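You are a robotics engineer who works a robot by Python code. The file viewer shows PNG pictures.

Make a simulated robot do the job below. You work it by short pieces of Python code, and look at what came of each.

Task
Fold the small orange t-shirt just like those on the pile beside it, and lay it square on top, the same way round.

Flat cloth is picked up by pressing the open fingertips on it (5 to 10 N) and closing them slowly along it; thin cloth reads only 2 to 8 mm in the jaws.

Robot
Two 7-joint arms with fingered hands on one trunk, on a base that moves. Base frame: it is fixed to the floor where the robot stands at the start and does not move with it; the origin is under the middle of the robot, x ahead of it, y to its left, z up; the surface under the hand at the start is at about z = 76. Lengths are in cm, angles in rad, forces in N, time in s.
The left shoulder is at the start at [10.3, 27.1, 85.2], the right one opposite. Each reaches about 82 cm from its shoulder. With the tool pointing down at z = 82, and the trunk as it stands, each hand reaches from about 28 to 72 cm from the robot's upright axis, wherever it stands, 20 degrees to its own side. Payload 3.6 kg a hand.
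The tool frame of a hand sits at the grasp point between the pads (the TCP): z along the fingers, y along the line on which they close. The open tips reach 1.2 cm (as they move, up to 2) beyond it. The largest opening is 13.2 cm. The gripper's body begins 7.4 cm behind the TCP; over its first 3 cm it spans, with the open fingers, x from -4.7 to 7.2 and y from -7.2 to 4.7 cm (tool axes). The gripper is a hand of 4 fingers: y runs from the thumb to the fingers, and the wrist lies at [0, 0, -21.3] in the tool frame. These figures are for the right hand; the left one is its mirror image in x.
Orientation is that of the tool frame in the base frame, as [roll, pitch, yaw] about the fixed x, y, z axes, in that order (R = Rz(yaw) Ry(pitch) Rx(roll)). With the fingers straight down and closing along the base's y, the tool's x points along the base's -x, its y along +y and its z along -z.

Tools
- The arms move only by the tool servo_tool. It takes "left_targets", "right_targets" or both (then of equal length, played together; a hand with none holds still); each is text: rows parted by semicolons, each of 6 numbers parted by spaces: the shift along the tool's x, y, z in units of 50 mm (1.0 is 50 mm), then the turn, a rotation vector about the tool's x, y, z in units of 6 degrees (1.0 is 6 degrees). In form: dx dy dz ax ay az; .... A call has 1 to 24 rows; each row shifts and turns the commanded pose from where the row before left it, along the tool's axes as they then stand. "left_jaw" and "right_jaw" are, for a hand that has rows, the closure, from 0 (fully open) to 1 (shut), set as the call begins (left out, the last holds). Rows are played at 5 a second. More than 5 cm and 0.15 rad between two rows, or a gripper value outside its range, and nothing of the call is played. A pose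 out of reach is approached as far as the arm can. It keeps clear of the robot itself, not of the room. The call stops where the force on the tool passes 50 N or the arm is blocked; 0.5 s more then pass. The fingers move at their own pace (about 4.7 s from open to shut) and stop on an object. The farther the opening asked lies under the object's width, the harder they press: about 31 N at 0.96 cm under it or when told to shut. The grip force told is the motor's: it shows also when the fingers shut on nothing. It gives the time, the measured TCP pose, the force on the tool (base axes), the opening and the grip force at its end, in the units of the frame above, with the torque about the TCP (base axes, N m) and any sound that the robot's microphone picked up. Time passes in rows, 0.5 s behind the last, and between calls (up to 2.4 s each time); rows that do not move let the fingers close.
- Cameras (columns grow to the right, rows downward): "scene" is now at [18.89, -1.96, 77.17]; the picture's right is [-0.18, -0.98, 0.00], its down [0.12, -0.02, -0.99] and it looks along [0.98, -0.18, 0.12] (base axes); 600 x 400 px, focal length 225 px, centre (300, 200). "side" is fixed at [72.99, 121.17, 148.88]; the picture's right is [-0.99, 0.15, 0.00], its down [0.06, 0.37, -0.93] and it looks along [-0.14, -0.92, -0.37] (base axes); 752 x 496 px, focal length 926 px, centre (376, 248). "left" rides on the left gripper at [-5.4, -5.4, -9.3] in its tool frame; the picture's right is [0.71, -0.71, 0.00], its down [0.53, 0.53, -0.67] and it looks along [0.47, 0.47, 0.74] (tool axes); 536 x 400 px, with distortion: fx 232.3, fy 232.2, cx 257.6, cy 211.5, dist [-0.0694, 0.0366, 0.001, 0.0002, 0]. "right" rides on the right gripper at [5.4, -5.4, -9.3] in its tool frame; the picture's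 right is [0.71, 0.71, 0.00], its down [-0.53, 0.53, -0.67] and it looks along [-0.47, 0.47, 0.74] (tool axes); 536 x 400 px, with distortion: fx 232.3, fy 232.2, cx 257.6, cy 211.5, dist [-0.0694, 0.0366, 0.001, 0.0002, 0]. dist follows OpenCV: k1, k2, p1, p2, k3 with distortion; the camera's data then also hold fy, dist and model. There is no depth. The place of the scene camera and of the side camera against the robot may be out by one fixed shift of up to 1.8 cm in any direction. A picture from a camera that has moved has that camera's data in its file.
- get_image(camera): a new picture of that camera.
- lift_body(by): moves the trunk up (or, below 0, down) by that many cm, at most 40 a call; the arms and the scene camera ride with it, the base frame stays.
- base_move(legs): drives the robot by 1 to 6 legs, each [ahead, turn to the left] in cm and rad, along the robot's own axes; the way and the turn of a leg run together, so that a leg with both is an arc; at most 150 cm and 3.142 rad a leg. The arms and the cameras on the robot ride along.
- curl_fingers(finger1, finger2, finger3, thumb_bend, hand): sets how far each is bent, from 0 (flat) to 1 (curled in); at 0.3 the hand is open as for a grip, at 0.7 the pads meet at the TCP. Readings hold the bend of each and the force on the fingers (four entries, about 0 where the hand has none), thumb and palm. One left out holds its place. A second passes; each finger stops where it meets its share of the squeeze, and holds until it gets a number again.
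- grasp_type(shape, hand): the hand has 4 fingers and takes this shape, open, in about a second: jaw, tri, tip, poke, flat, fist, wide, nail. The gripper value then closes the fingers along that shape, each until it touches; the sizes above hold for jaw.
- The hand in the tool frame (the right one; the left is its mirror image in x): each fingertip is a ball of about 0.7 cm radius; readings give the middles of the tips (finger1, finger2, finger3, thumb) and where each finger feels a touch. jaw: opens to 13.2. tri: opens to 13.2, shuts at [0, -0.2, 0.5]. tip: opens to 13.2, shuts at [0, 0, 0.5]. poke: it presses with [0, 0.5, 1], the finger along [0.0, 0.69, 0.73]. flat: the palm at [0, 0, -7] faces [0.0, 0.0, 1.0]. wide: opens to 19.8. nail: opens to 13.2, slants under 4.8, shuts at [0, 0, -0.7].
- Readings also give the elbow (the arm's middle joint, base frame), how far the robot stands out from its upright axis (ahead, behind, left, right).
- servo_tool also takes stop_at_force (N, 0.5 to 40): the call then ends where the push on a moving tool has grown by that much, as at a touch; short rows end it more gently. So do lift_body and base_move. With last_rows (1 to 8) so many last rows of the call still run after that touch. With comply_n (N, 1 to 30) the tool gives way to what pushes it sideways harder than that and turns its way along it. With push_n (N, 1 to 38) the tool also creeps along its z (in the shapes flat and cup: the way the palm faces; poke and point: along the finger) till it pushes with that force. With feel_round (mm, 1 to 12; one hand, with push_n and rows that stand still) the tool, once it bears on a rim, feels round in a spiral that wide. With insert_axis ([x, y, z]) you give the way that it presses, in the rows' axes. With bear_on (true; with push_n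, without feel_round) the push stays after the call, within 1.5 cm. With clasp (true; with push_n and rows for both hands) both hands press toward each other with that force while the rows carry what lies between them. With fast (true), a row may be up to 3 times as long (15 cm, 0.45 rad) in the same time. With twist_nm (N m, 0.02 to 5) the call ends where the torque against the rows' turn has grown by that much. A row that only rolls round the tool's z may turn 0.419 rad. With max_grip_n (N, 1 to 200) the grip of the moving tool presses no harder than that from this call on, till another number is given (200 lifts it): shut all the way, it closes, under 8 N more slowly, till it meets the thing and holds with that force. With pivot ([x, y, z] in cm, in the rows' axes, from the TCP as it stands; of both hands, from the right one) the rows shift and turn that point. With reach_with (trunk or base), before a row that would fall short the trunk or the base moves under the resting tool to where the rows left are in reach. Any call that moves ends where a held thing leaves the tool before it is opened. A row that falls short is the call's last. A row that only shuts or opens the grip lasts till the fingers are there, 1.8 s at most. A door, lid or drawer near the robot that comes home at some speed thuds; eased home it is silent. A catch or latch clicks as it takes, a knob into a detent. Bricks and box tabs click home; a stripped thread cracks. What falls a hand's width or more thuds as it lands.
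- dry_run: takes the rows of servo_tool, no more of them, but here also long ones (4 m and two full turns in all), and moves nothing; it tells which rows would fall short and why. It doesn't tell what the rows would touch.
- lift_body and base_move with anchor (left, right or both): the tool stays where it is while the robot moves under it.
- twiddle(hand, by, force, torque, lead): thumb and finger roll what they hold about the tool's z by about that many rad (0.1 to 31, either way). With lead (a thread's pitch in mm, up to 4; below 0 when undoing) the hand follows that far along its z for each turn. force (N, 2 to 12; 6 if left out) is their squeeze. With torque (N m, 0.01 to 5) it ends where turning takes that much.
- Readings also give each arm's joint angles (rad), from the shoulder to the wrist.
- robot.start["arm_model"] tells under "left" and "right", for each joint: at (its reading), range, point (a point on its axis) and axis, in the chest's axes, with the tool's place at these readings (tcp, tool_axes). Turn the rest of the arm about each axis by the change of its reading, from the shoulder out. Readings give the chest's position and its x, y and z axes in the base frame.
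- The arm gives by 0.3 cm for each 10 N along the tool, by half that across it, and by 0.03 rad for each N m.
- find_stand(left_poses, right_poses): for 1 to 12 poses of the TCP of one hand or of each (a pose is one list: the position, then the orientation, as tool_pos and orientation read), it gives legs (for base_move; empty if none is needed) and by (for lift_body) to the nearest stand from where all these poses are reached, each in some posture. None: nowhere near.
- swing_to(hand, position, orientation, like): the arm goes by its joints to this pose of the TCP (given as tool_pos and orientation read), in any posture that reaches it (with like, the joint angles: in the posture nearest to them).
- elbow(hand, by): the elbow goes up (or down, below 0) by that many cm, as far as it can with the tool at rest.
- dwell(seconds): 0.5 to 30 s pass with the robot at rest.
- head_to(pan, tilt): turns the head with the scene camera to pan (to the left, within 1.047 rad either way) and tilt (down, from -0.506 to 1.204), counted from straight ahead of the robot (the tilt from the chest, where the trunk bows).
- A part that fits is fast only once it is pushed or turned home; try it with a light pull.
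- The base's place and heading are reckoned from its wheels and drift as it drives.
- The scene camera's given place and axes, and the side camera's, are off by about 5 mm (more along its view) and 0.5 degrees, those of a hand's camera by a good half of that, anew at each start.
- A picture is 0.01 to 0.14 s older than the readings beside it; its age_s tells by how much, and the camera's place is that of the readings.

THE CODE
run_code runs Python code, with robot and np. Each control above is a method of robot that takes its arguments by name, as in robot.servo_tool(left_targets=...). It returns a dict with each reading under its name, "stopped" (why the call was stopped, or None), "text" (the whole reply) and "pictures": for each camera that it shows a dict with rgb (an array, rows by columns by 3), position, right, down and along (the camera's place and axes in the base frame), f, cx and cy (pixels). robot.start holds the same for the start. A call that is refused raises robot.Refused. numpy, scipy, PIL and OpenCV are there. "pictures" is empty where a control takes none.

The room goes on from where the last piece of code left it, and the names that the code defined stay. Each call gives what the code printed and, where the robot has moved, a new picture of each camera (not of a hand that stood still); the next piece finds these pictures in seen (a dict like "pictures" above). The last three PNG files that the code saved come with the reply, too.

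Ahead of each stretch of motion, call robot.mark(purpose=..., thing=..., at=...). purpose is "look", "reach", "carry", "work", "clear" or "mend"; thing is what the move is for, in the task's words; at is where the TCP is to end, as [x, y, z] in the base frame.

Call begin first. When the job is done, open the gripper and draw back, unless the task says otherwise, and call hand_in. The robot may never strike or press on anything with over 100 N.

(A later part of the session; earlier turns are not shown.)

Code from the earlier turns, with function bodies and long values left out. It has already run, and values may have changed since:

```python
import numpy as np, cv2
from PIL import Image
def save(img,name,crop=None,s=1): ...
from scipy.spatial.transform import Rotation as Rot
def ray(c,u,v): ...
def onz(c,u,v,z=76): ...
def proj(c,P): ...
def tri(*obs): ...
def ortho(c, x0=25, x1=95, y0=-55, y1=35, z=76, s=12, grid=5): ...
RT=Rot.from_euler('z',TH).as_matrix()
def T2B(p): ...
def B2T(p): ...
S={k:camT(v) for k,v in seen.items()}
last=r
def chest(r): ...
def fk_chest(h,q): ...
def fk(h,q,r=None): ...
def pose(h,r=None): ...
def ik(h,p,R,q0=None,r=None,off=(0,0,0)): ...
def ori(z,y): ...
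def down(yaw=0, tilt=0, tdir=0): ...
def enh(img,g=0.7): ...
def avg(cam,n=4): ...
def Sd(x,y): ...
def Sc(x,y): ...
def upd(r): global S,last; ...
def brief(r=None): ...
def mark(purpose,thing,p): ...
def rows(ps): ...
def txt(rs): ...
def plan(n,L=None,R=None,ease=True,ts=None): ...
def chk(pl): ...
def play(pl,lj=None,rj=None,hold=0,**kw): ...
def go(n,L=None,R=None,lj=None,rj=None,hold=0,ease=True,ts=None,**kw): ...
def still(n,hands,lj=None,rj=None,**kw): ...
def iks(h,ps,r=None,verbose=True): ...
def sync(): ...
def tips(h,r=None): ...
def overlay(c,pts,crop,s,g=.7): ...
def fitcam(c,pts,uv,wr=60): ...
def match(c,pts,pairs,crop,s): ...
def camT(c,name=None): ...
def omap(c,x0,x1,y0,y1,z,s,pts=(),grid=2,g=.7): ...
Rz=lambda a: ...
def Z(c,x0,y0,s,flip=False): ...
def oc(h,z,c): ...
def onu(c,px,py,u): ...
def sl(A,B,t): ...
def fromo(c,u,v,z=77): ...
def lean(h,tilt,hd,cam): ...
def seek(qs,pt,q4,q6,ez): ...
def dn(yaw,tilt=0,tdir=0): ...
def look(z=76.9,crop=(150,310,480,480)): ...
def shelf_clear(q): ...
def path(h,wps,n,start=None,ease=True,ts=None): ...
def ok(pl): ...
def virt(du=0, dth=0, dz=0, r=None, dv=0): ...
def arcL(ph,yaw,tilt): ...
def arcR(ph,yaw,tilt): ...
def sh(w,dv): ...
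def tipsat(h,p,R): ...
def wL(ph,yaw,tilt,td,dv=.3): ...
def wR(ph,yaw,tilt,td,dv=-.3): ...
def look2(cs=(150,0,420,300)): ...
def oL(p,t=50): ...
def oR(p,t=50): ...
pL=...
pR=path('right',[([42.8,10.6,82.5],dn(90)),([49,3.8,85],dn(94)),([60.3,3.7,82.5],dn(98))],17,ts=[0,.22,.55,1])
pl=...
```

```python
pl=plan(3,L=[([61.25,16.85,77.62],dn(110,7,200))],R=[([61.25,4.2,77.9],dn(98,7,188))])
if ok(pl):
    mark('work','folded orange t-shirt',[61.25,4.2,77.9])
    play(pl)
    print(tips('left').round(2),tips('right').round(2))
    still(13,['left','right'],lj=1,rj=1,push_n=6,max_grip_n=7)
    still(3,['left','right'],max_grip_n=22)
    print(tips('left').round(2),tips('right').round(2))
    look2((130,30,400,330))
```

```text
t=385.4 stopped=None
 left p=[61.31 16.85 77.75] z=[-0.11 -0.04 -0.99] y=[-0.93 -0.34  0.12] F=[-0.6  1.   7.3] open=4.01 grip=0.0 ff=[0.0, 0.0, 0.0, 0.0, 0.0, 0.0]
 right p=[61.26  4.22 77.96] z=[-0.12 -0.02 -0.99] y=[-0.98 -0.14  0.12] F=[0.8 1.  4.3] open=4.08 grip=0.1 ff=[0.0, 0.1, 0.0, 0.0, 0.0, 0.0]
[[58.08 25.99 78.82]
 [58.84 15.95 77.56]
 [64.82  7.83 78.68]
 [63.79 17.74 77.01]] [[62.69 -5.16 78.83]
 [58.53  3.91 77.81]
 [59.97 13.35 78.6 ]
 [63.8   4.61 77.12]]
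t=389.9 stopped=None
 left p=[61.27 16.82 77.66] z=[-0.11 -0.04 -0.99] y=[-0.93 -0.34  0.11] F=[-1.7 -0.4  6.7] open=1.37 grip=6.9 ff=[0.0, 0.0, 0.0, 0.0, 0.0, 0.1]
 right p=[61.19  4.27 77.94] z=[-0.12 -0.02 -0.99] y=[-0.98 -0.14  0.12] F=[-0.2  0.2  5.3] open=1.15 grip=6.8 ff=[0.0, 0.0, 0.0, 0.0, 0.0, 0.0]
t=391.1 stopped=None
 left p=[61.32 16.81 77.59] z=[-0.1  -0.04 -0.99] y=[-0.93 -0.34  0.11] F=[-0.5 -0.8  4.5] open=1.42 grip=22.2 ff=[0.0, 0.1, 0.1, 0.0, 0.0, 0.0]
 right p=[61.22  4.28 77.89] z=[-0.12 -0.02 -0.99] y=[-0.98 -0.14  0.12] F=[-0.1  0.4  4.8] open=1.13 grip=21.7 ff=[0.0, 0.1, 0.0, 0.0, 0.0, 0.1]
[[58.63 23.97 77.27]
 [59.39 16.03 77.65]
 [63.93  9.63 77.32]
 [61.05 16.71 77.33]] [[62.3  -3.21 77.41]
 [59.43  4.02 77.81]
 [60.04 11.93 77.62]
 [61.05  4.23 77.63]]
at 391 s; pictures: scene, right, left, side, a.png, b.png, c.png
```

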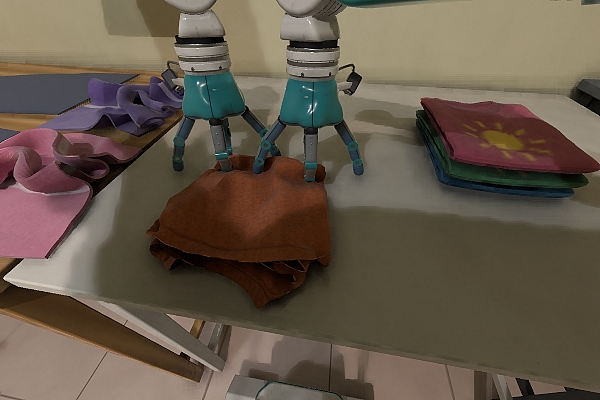

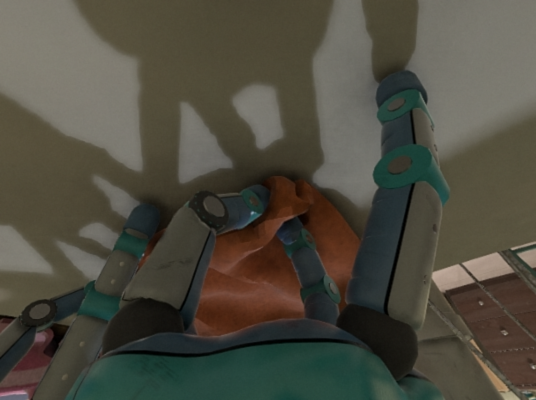

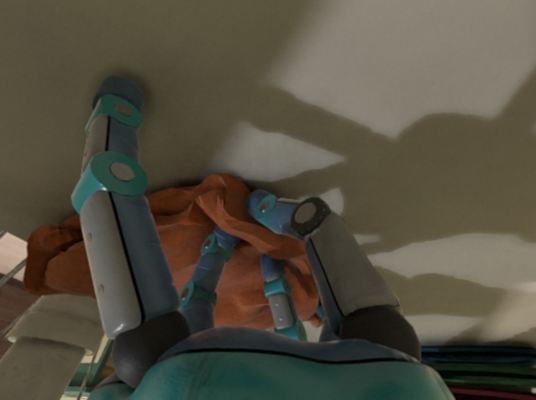

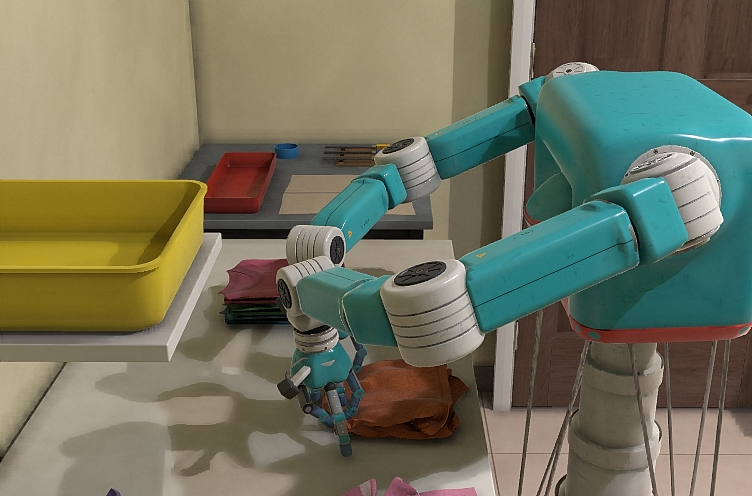

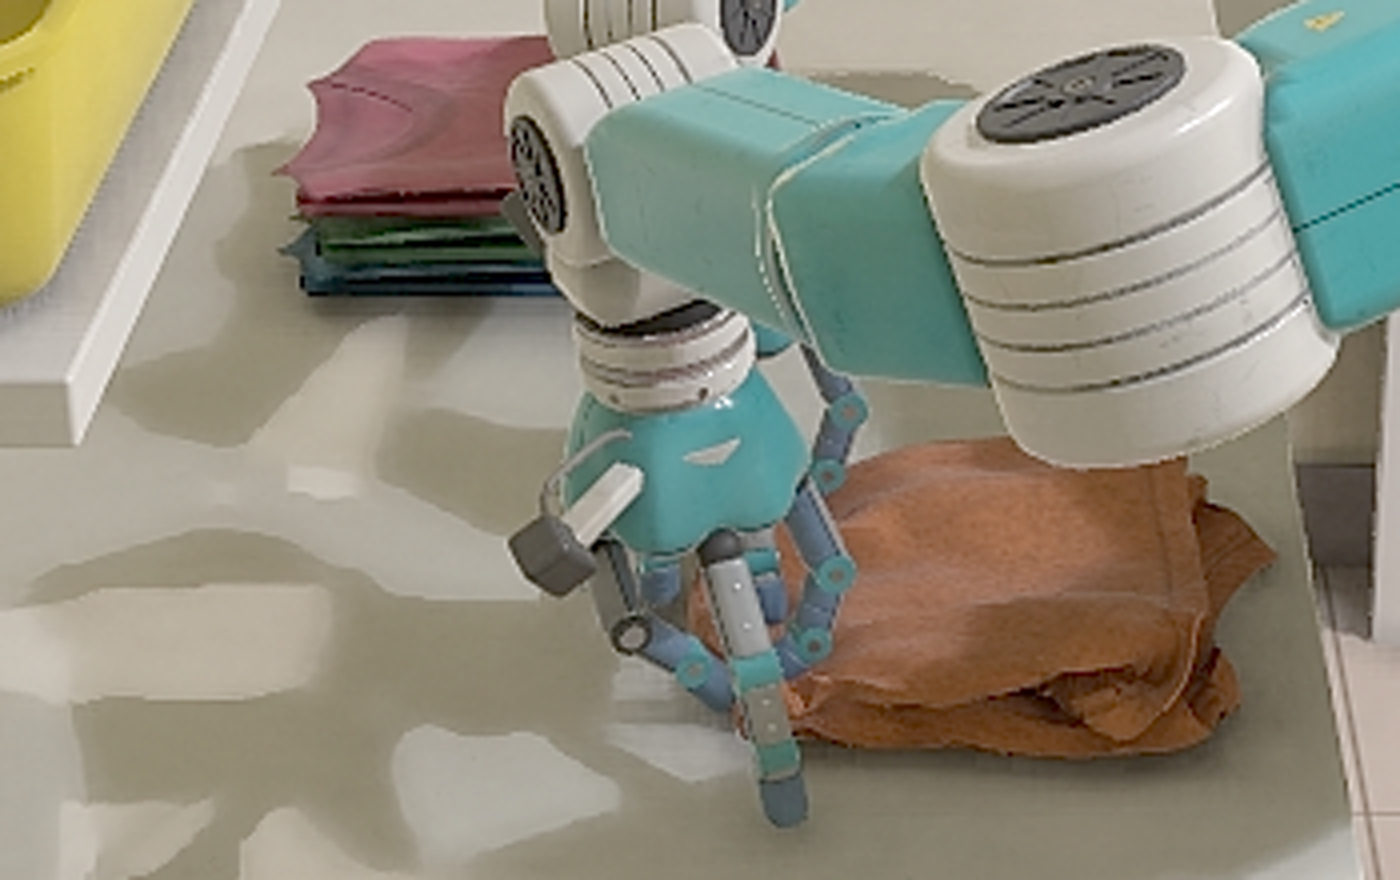

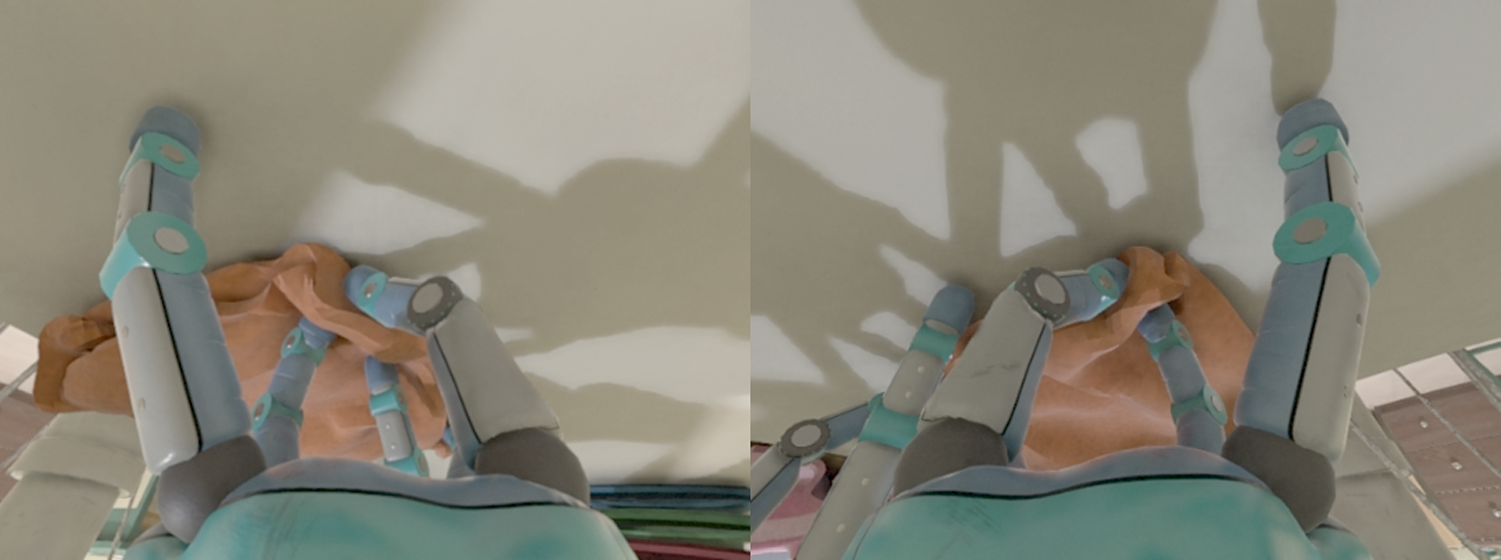

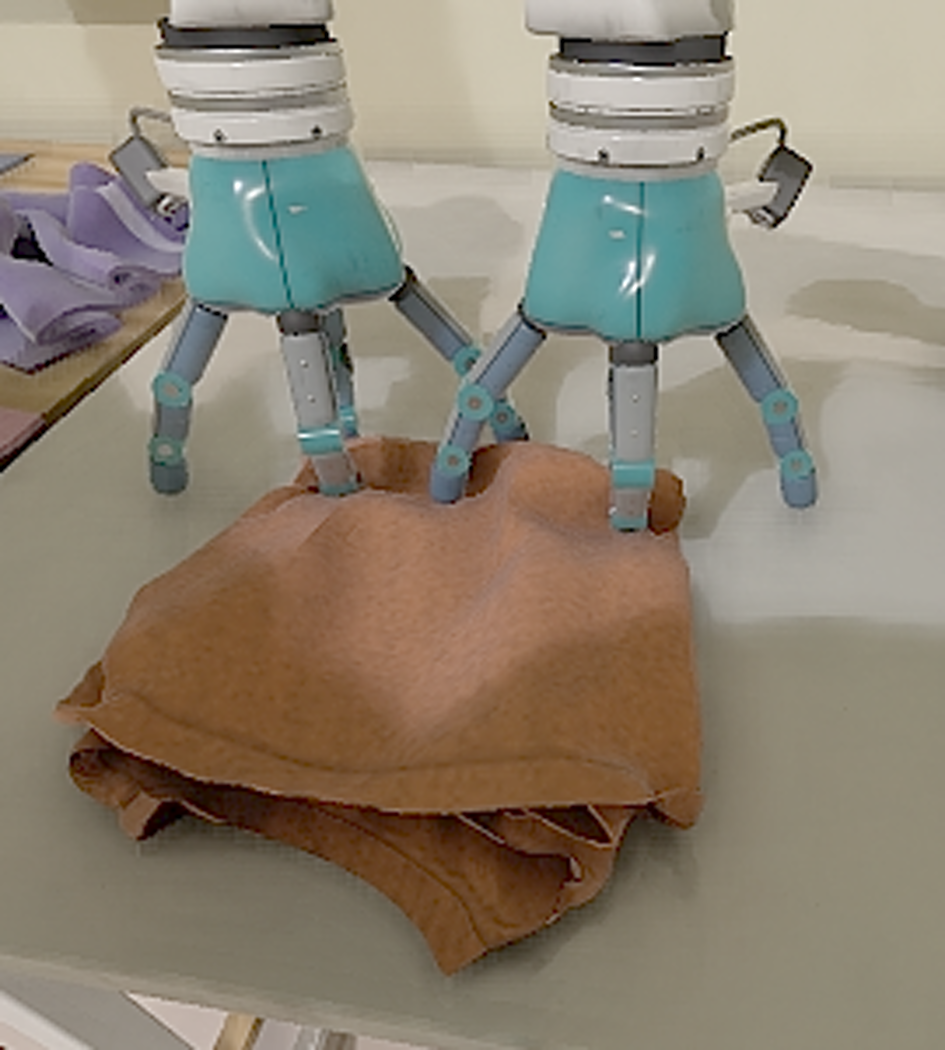

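```python
S['scene']=avg('scene',4);S['side']=avg('side',3)
save(enh(S['scene']['rgb'],.6),'a.png',(400,80,600,215),6)
def hp(u,z,lean_,vc=-23.3,out=8,yl=100,yr=92):
    return ([u,vc+6.1,z],dn(yl,lean_,-out)),([u,vc-6.1,z],dn(yr,lean_,out))
for du,dth in ((0,0),(0,-.25),(0,-.35),(3,-.3),(3,-.4),(0,-.5)):
    v=virt(du*np.cos(dth),dth,0,dv=du*np.sin(dth)); print('stand',du,dth)
    for i,h in enumerate(('left','right')):
        q=np.array(last[h+'_joint angles']); out=[]
        for key in ((62,102,10),(72,104,30),(81,102,42),(73,96,48),(62.5,83.5,55)):
            p,R=hp(*key)[i]; q,e=ik(h,p,R,q,r=v); out.append((q.round(1).tolist(),round(e,1)))
        print('  ',h,out[2],out[4])
def pz(p,R): return [float(x) for x in np.r_[T2B(p),Rot.from_matrix(RT@R).as_euler('xyz')]]
ks=((81,102,42),(73,96,48),(62.5,83.5,55))
r=robot.find_stand(left_poses=[pz(*hp(*k)[0]) for k in ks],right_poses=[pz(*hp(*k)[1]) for k in ks]); print(r['text'])
```

```text
stand 0 0
   left ([1.9, -0.3, -1.6, 0.2, -1.7, 0.9, 1.2], 2.6) ([1.8, -0.3, -1.9, 1.1, -2.3, 1.2, 2.4], 0.0)
   right ([1.2, 1.1, -0.8, 1.6, -2.1, 1.2, 0.7], 0.0) ([-0.0, 0.3, -0.0, 2.2, -2.8, 1.2, 0.2], 0.1)
stand 0 -0.25
   left ([1.8, 0.2, -1.5, 0.8, -2.0, 1.2, 1.5], 0.0) ([1.5, 0.0, -1.7, 1.4, -2.6, 1.5, 2.4], 0.0)
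   right ([1.4, 0.6, -0.9, 1.2, -2.0, 1.1, 0.5], 0.0) ([0.5, 0.8, -0.7, 2.0, -2.8, 0.9, 0.9], 0.0)
stand 0 -0.35
   left ([1.8, 0.4, -1.5, 1.0, -2.1, 1.3, 1.7], 0.0) ([1.5, 0.1, -1.7, 1.5, -2.6, 1.6, 2.5], 0.0)
   right ([1.5, 0.4, -1.0, 0.9, -2.0, 1.0, 0.4], 0.0) ([0.7, 0.7, -0.9, 1.9, -2.8, 0.9, 0.9], 0.0)
stand 3 -0.3
   left ([1.8, 0.3, -1.5, 1.1, -2.1, 1.3, 1.7], 0.0) ([1.5, 0.1, -1.8, 1.6, -2.6, 1.6, 2.5], 0.0)
   right ([1.4, 0.6, -0.9, 1.3, -2.1, 1.1, 0.6], 0.0) ([0.3, 0.5, -0.5, 2.1, -2.8, 1.1, 0.5], 0.0)
stand 3 -0.4
   left ([1.7, 0.5, -1.5, 1.3, -2.1, 1.4, 1.8], 0.0) ([1.5, 0.2, -1.7, 1.7, -2.6, 1.7, 2.6], 0.0)
   right ([1.5, 0.4, -1.0, 1.1, -2.0, 1.1, 0.5], 0.0) ([0.6, 0.7, -0.9, 2.0, -2.8, 0.9, 0.9], 0.0)
stand 0 -0.5
   left ([1.7, 0.6, -1.5, 1.3, -2.1, 1.4, 1.8], 0.0) ([1.4, 0.3, -1.7, 1.7, -2.6, 1.7, 2.5], 0.0)
   right ([1.7, 0.1, -0.9, 0.3, -1.8, 0.9, -0.0], 0.0) ([0.8, 0.5, -0.9, 1.7, -2.7, 0.8, 0.7], 0.0)
legs: [[0.0, -1.25], [23.72, 0.0], [0.0, 1.25]]
by: -10.0
at 391 s; pictures: scene, side, a.png
```

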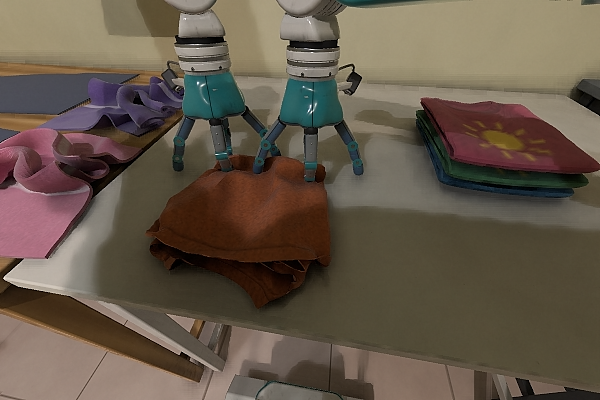

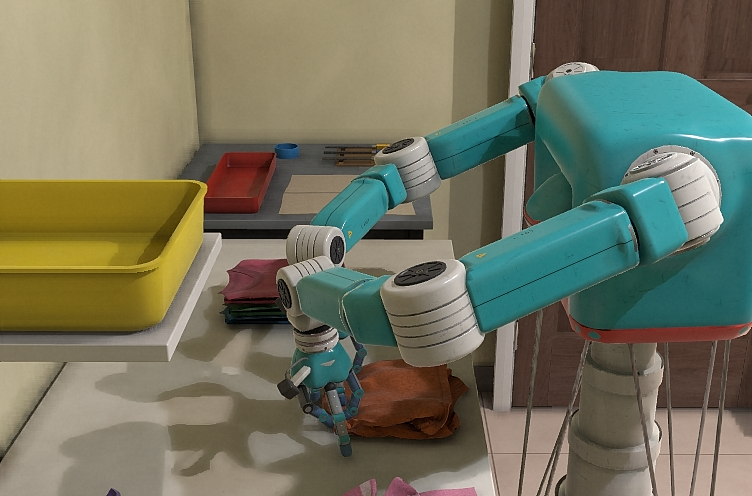

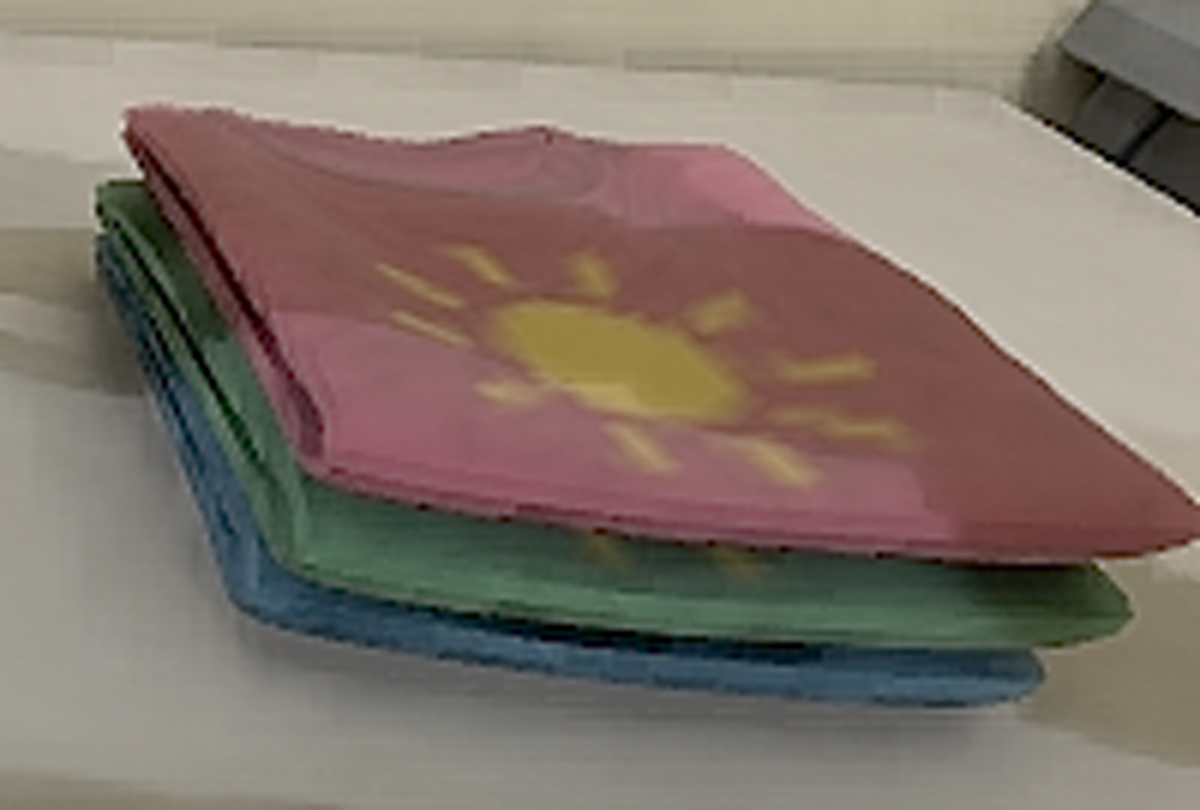

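```python
A=Z(S['scene'],400,80,6);C=Z(S['side'],150,250,4)
print('sun',tri(A(620,362),C(638,117)))
print('tipR',tri(A(545,128),C(303,84)),'shR',tri(A(725,148),C(375,42)),'shL',tri(A(128,110),C(298,190)),'foldL',tri(A(318,462),C(765,195)),'blue',tri(A(235,600),C(755,285)),tri(A(98,255),C(302,290)))
def inv_stand(w,du,dth):
    o=B2T([*last['robot x, y, heading'][:2],0]); Rm=Rot.from_euler('z',-dth).as_matrix()
    d=np.array([du*np.cos(dth),du*np.sin(dth),0])
    return (o+Rm@(np.array(w[0],float)-o-d),Rm@w[1])
def trial(du,dth,keys,**kw):
    pl={}
    for i,h in enumerate(('left','right')):
        p0,R0=pose(h)
        w=[(p0+[0,0,12],R0),(p0+[0,0,25],dn((105,95)[i],12,(-25,25)[i]))]+[inv_stand(hp(*k,**kw)[i],du,dth) for k in keys]
        pl[h]=path(h,w,3*len(w),ts=np.linspace(0,1,len(w)+1),ease=False)
    d=robot.dry_run(**{h+'_targets':txt(rows(ps)) for h,ps in pl.items()}); print(du,dth,d['text'].split('\nleft fingertips')[0])
keys=((70,104,28),(81,102,42),(73,96,48),(66,88,52),(62.5,83.5,55))
for du,dth in ((0,-.3),(0,-.4),(3,-.4),(3,-.5),(6,-.55)): trial(du,dth,keys)
```

```text
sun (array([ 66.97, -23.86,  81.71]), [0.08, 0.08])
tipR (array([ 83.32, -29.02,  81.35]), [0.01, 0.01]) shR (array([ 80.34, -32.47,  82.11]), [0.02, 0.02]) shL (array([ 81.29, -15.34,  81.9 ]), [0.17, 0.17]) foldL (array([ 60.71, -14.78,  81.93]), [0.04, 0.04]) blue (array([ 61.3 , -15.06,  77.49]), [0.03, 0.03]) (array([ 81.65, -16.26,  76.72]), [0.03, 0.03])
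0 -0.3 every row is in reach
0 -0.4 every row is in reach
3 -0.4 every row is in reach
3 -0.5 every row is in reach
6 -0.55 every row is in reach
at 391 s; pictures: scene, side
```

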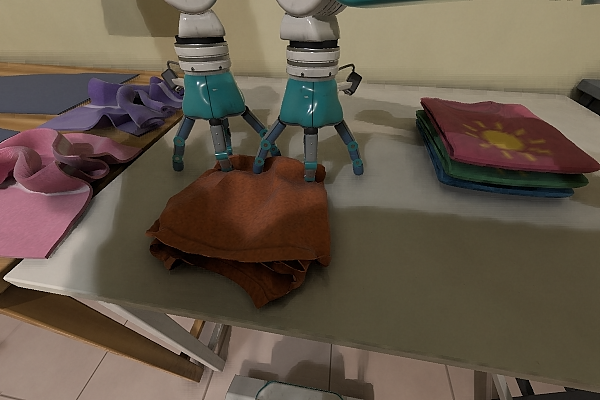

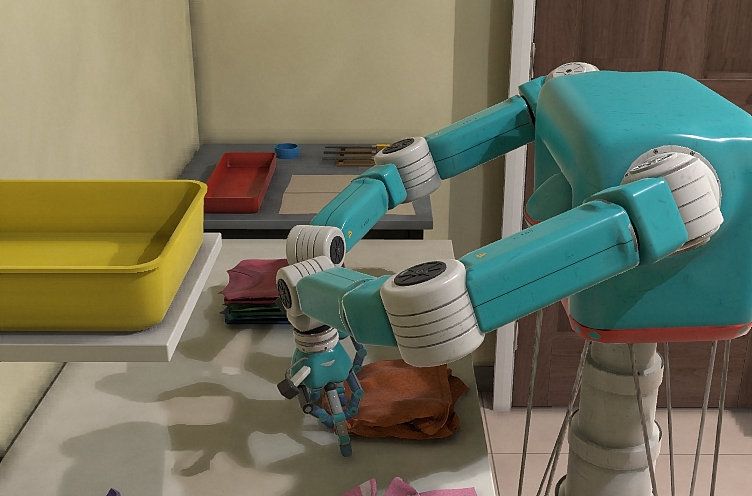

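```python
pl=plan(20,L=[([60.0,16.85,83],dn(110,6,200)),([58.0,16.9,92],dn(108,2,-90)),([59.5,16.9,99],dn(106,7,-30)),([62.5,16.9,104.5],dn(105,14,-20))],R=[([59.9,4.25,83.3],dn(98,6,188)),([57.9,4.2,92.2],dn(97,2,90)),([59.4,4.2,99.2],dn(95,7,30)),([62.4,4.2,104.7],dn(94,14,20))],ts=[0,.25,.55,.79,1])
qs,es=iks('left',pl['left']); print([float(shelf_clear(q)) for q in qs])
print(min(round(float(np.min(np.linalg.norm(tipsat('left',*a)[:,None]-tipsat('right',*b)[None],axis=2))),1) for a,b in zip(pl['left'],pl['right'])))
if ok(pl):
    mark('carry','folded orange t-shirt',[63,-30.2,83.5])
    play(pl)
    S['right']=avg('right',2);S['left']=avg('left',2);S['scene']=avg('scene',3);S['side']=avg('side',2)
    save(enh(S['side']['rgb'],.6),'a.png',(170,190,470,440),4)
    save(np.hstack([enh(S['left']['rgb'],.5),enh(S['right']['rgb'],.5)]),'b.png',None,1.4)
    save(enh(S['scene']['rgb'],.5),'c.png',(130,0,400,230),4)
```

```text
left max err 0.00 q end [ 1.58  0.98 -1.1   1.9  -1.54  1.57  1.54]
[17.3, 17.1, 16.9, 16.7, 16.5, 16.3, 16.2, 16.3, 16.6, 17.1, 17.6, 18.0, 18.2, 18.3, 18.3, 18.3, 18.4, 18.5, 18.5, 18.5, 18.5]
3.6
t=395.7 stopped=None
 left p=[ 62.63  16.9  104.3 ] z=[ 0.22 -0.08 -0.97] y=[-0.94 -0.27 -0.2 ] F=[-0.5  0.3 -0.8] open=1.34 grip=22.0 ff=[0.1, 0.0, 0.0, 0.0, 0.0, 0.0]
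 right p=[ 62.55   4.2  104.47] z=[ 0.23  0.08 -0.97] y=[-0.97 -0.06 -0.23] F=[ 0.7  0.4 -0.6] open=1.03 grip=21.9 ff=[0.0, 0.1, 0.0, 0.0, 0.1, 0.0]
at 397 s; pictures: scene, right, left, side, a.png, b.png, c.png
```

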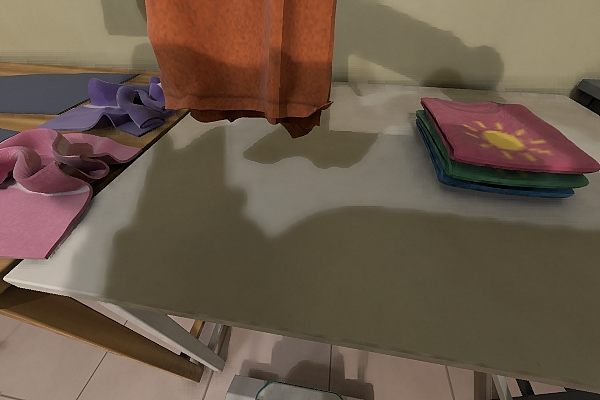

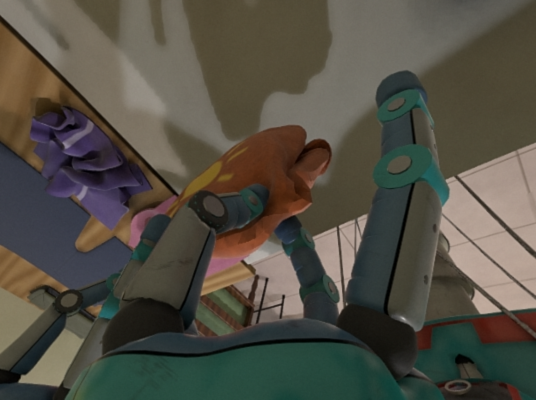

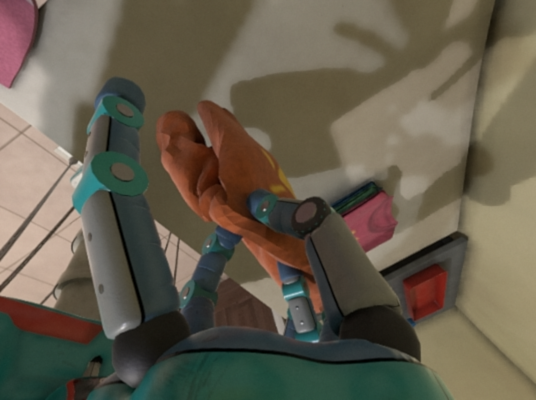

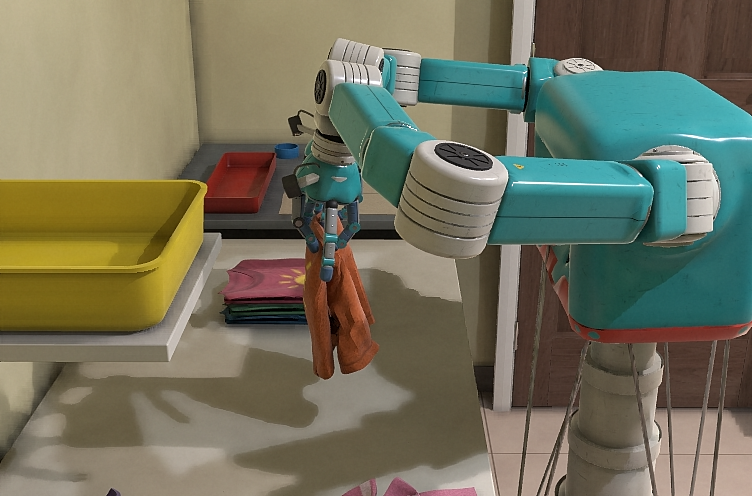

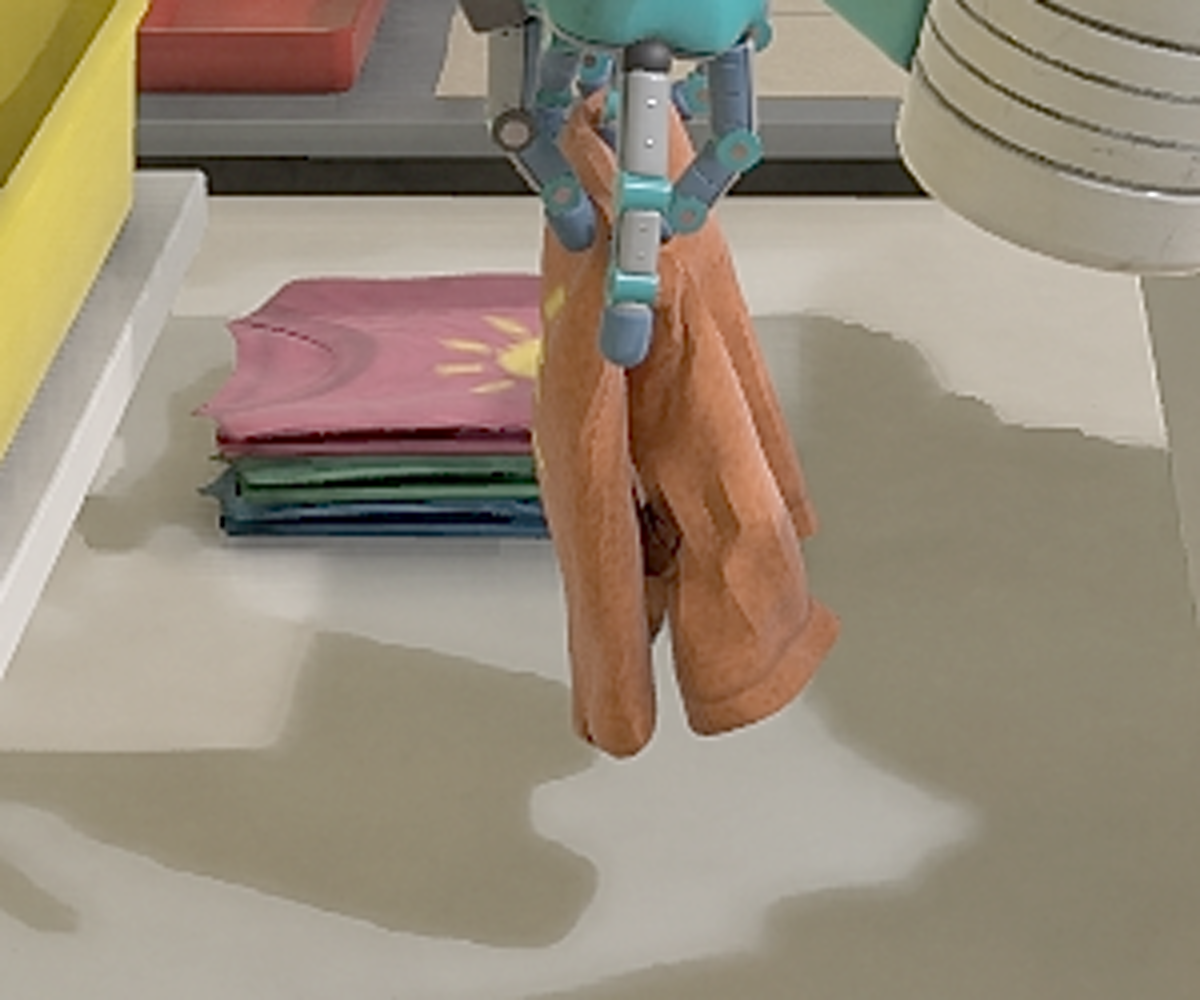

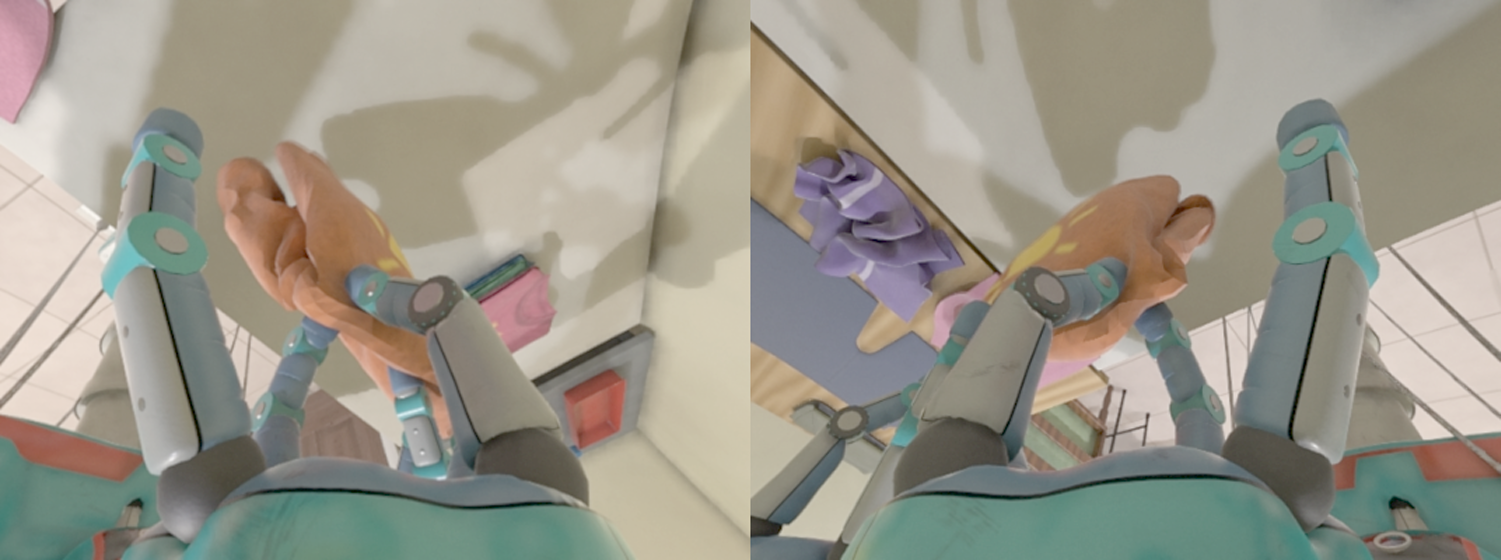

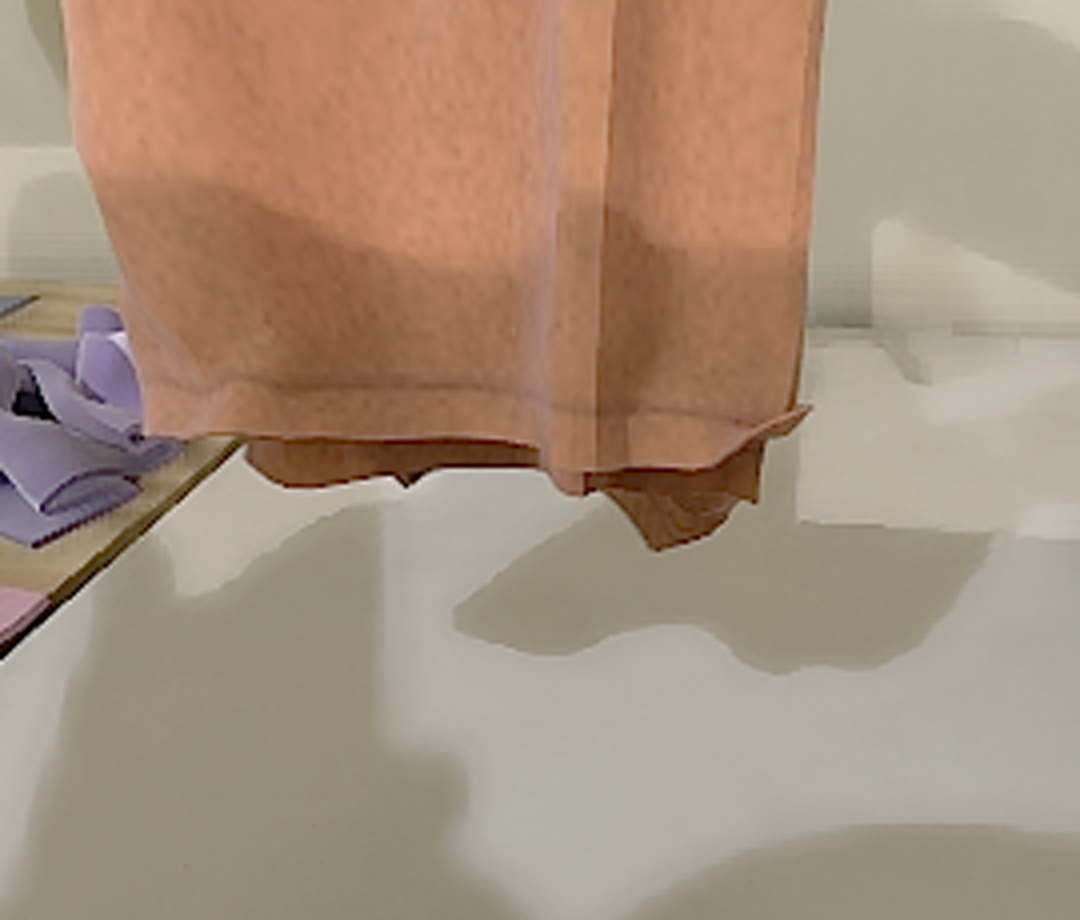

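```python
A=Z(S['scene'],130,0,4);C=Z(S['side'],170,190,4)
print('shoulder L',tri(A(270,478),C(625,757)))
for c in ((790,700),(760,718),(820,665),(838,630)): print('hem L',c,tri(A(147,433),C(*c)))
print('hem ridge',tri(A(578,494),C(838,630)),'hem R',tri(A(810,408),C(815,535)))
for u in (60,62,64): 
    o,d=ray(*A(658,550)); print('tipR',(o+d*(u-o[0])/d[0]).round(1))
for u in (55,57,59): 
    o,d=ray(*A(400,437)); print('hem mid',(o+d*(u-o[0])/d[0]).round(1))
    o,d=ray(*A(800,425)); print('hem R',(o+d*(u-o[0])/d[0]).round(1))
print(last['stands out'])
```

```text
shoulder L (array([60.86, 19.54, 84.79]), [0.67, 0.67])
hem L (790, 700) (array([55.51, 19.81, 87.84]), [0.09, 0.09])
hem L (760, 718) (array([56.48, 20.53, 87.46]), [0.0, 0.0])
hem L (820, 665) (array([54.39, 18.77, 88.52]), [0.05, 0.05])
hem L (838, 630) (array([53.59, 17.88, 89.17]), [0.33, 0.33])
hem ridge (array([54.68,  8.21, 85.96]), [1.61, 1.61]) hem R (array([55.49,  2.52, 87.81]), [2.13, 2.13])
tipR [60.   6.2 83.1]
tipR [62.   6.5 82. ]
tipR [64.   6.9 80.8]
hem mid [55.  12.1 88.6]
hem R [55.   1.8 89.7]
hem mid [57.  13.  87.7]
hem R [57.   1.9 88.9]
hem mid [59.  14.  86.8]
hem R [59.   1.9 88. ]
[52.0, 26.0, 50.0, 35.0]
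at 397 s; pictures: none, as the robot has not moved
```

```python
def inv_stand2(w,leg):
    d,dth=leg; o=B2T([*last['robot x, y, heading'][:2],0]); Rm=Rot.from_euler('z',-dth).as_matrix()
    dd=np.array([d*np.cos(dth/2),d*np.sin(dth/2),0])
    return (o+Rm@(np.array(w[0],float)-o-dd),Rm@w[1])
def trial2(leg,keys,**kw):
    pl={}
    for i,h in enumerate(('left','right')):
        w=[inv_stand2(hp(*k,**kw)[i],leg) for k in keys]
        pl[h]=path(h,w,4*len(w),ts=np.linspace(0,1,len(w)+1),ease=False)
    d=robot.dry_run(**{h+'_targets':txt(rows(ps)) for h,ps in pl.items()}); print(leg,d['text'].split('\nleft fingertips')[0]); return 'every row' in d['text']
keys=((76,106,32),(86,104,48),(86,98,48),(75,95,52),(67,89,58),(62,83.5,60))
res=[trial2(l,keys,vc=-24) for l in ([2,-.35],[4,-.35],[4,-.3])]
if res[1]:
    r=upd(robot.base_move(legs=[[4,-.35]])); brief(r); print(r['robot x, y, heading'],r['text'][:300])
```

```text
[2, -0.35] every row is in reach
[4, -0.35] every row is in reach
[4, -0.3] every row is in reach
t=399.0 stopped=None
 left p=[ 69.25   1.51 104.33] z=[ 0.18 -0.15 -0.97] y=[-0.98  0.06 -0.2 ] F=[-0.4  0.5 -0.8] open=1.32 grip=21.9 ff=[0.0, 0.0, 0.0, 0.0, 0.0, 0.1]
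 right p=[ 64.91 -10.34 104.43] z=[ 0.24  0.   -0.97] y=[-0.94  0.26 -0.23] F=[ 0.8 -0.2 -0.4] open=1.03 grip=21.6 ff=[0.0, 0.0, 0.1, 0.0, 0.1, 0.0]
[20.04, -1.12, -0.501] time_s: 399.0
left_tool_pos: [68.61, -9.54, 104.33]
left_orientation: [-2.943, -0.133, -1.82]
left_force: [-0.3, 0.6, -0.8]
left_ft_torque: [-0.08, -0.06, 0.01]
left_opening: 1.32
left_finger_force: 21.9
left_shape: tip
left_bend: [0.28, 0.65, 0.28, 0.7]
left_finger forces: [0.0, 0.0, 0.0, 0.0, 0.0,
at 399 s; pictures: scene, right, left, side
```

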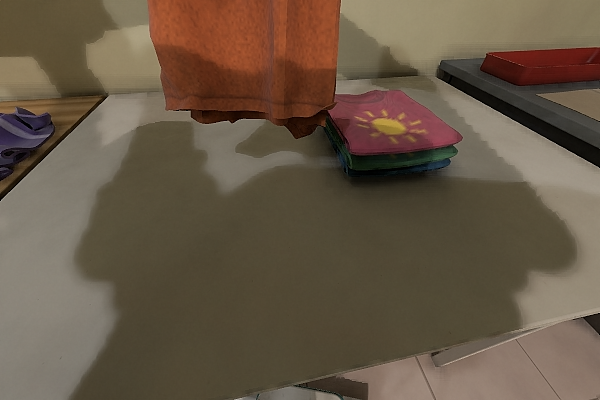

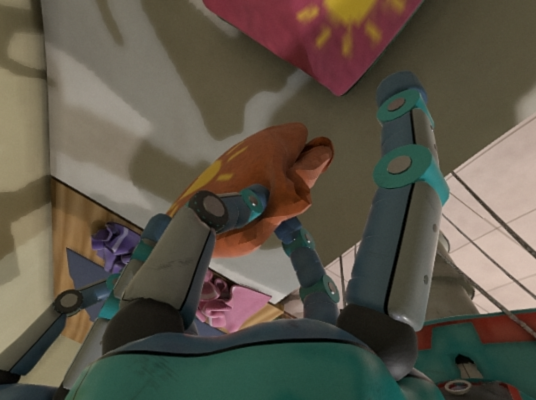

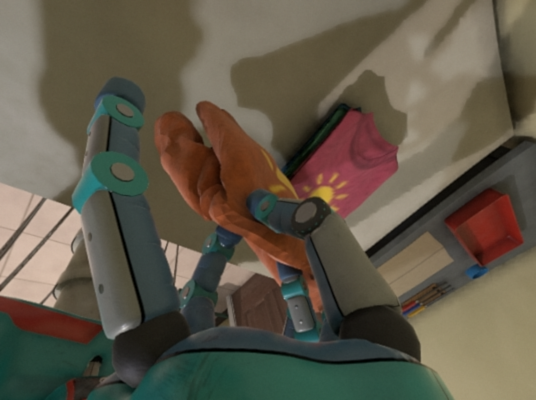

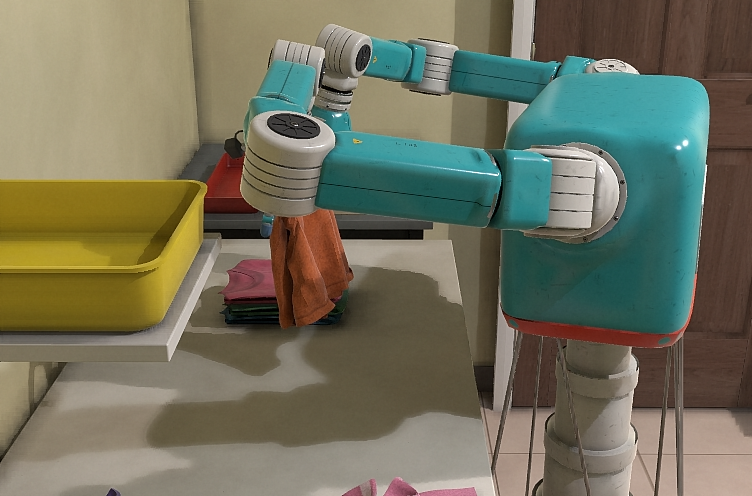

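```python
S['right']=avg('right',3);S['left']=avg('left',4);S['scene']=avg('scene',4)
save(enh(S['scene']['rgb'],.6),'a.png',(300,70,480,190),7)
save(enh(S['left']['rgb'],.6),'b.png',(270,90,420,240),7)
save(enh(S['right']['rgb'],.6),'c.png',(190,0,440,120),5)
```

```text
at 401 s; pictures: a.png, b.png, c.png
```

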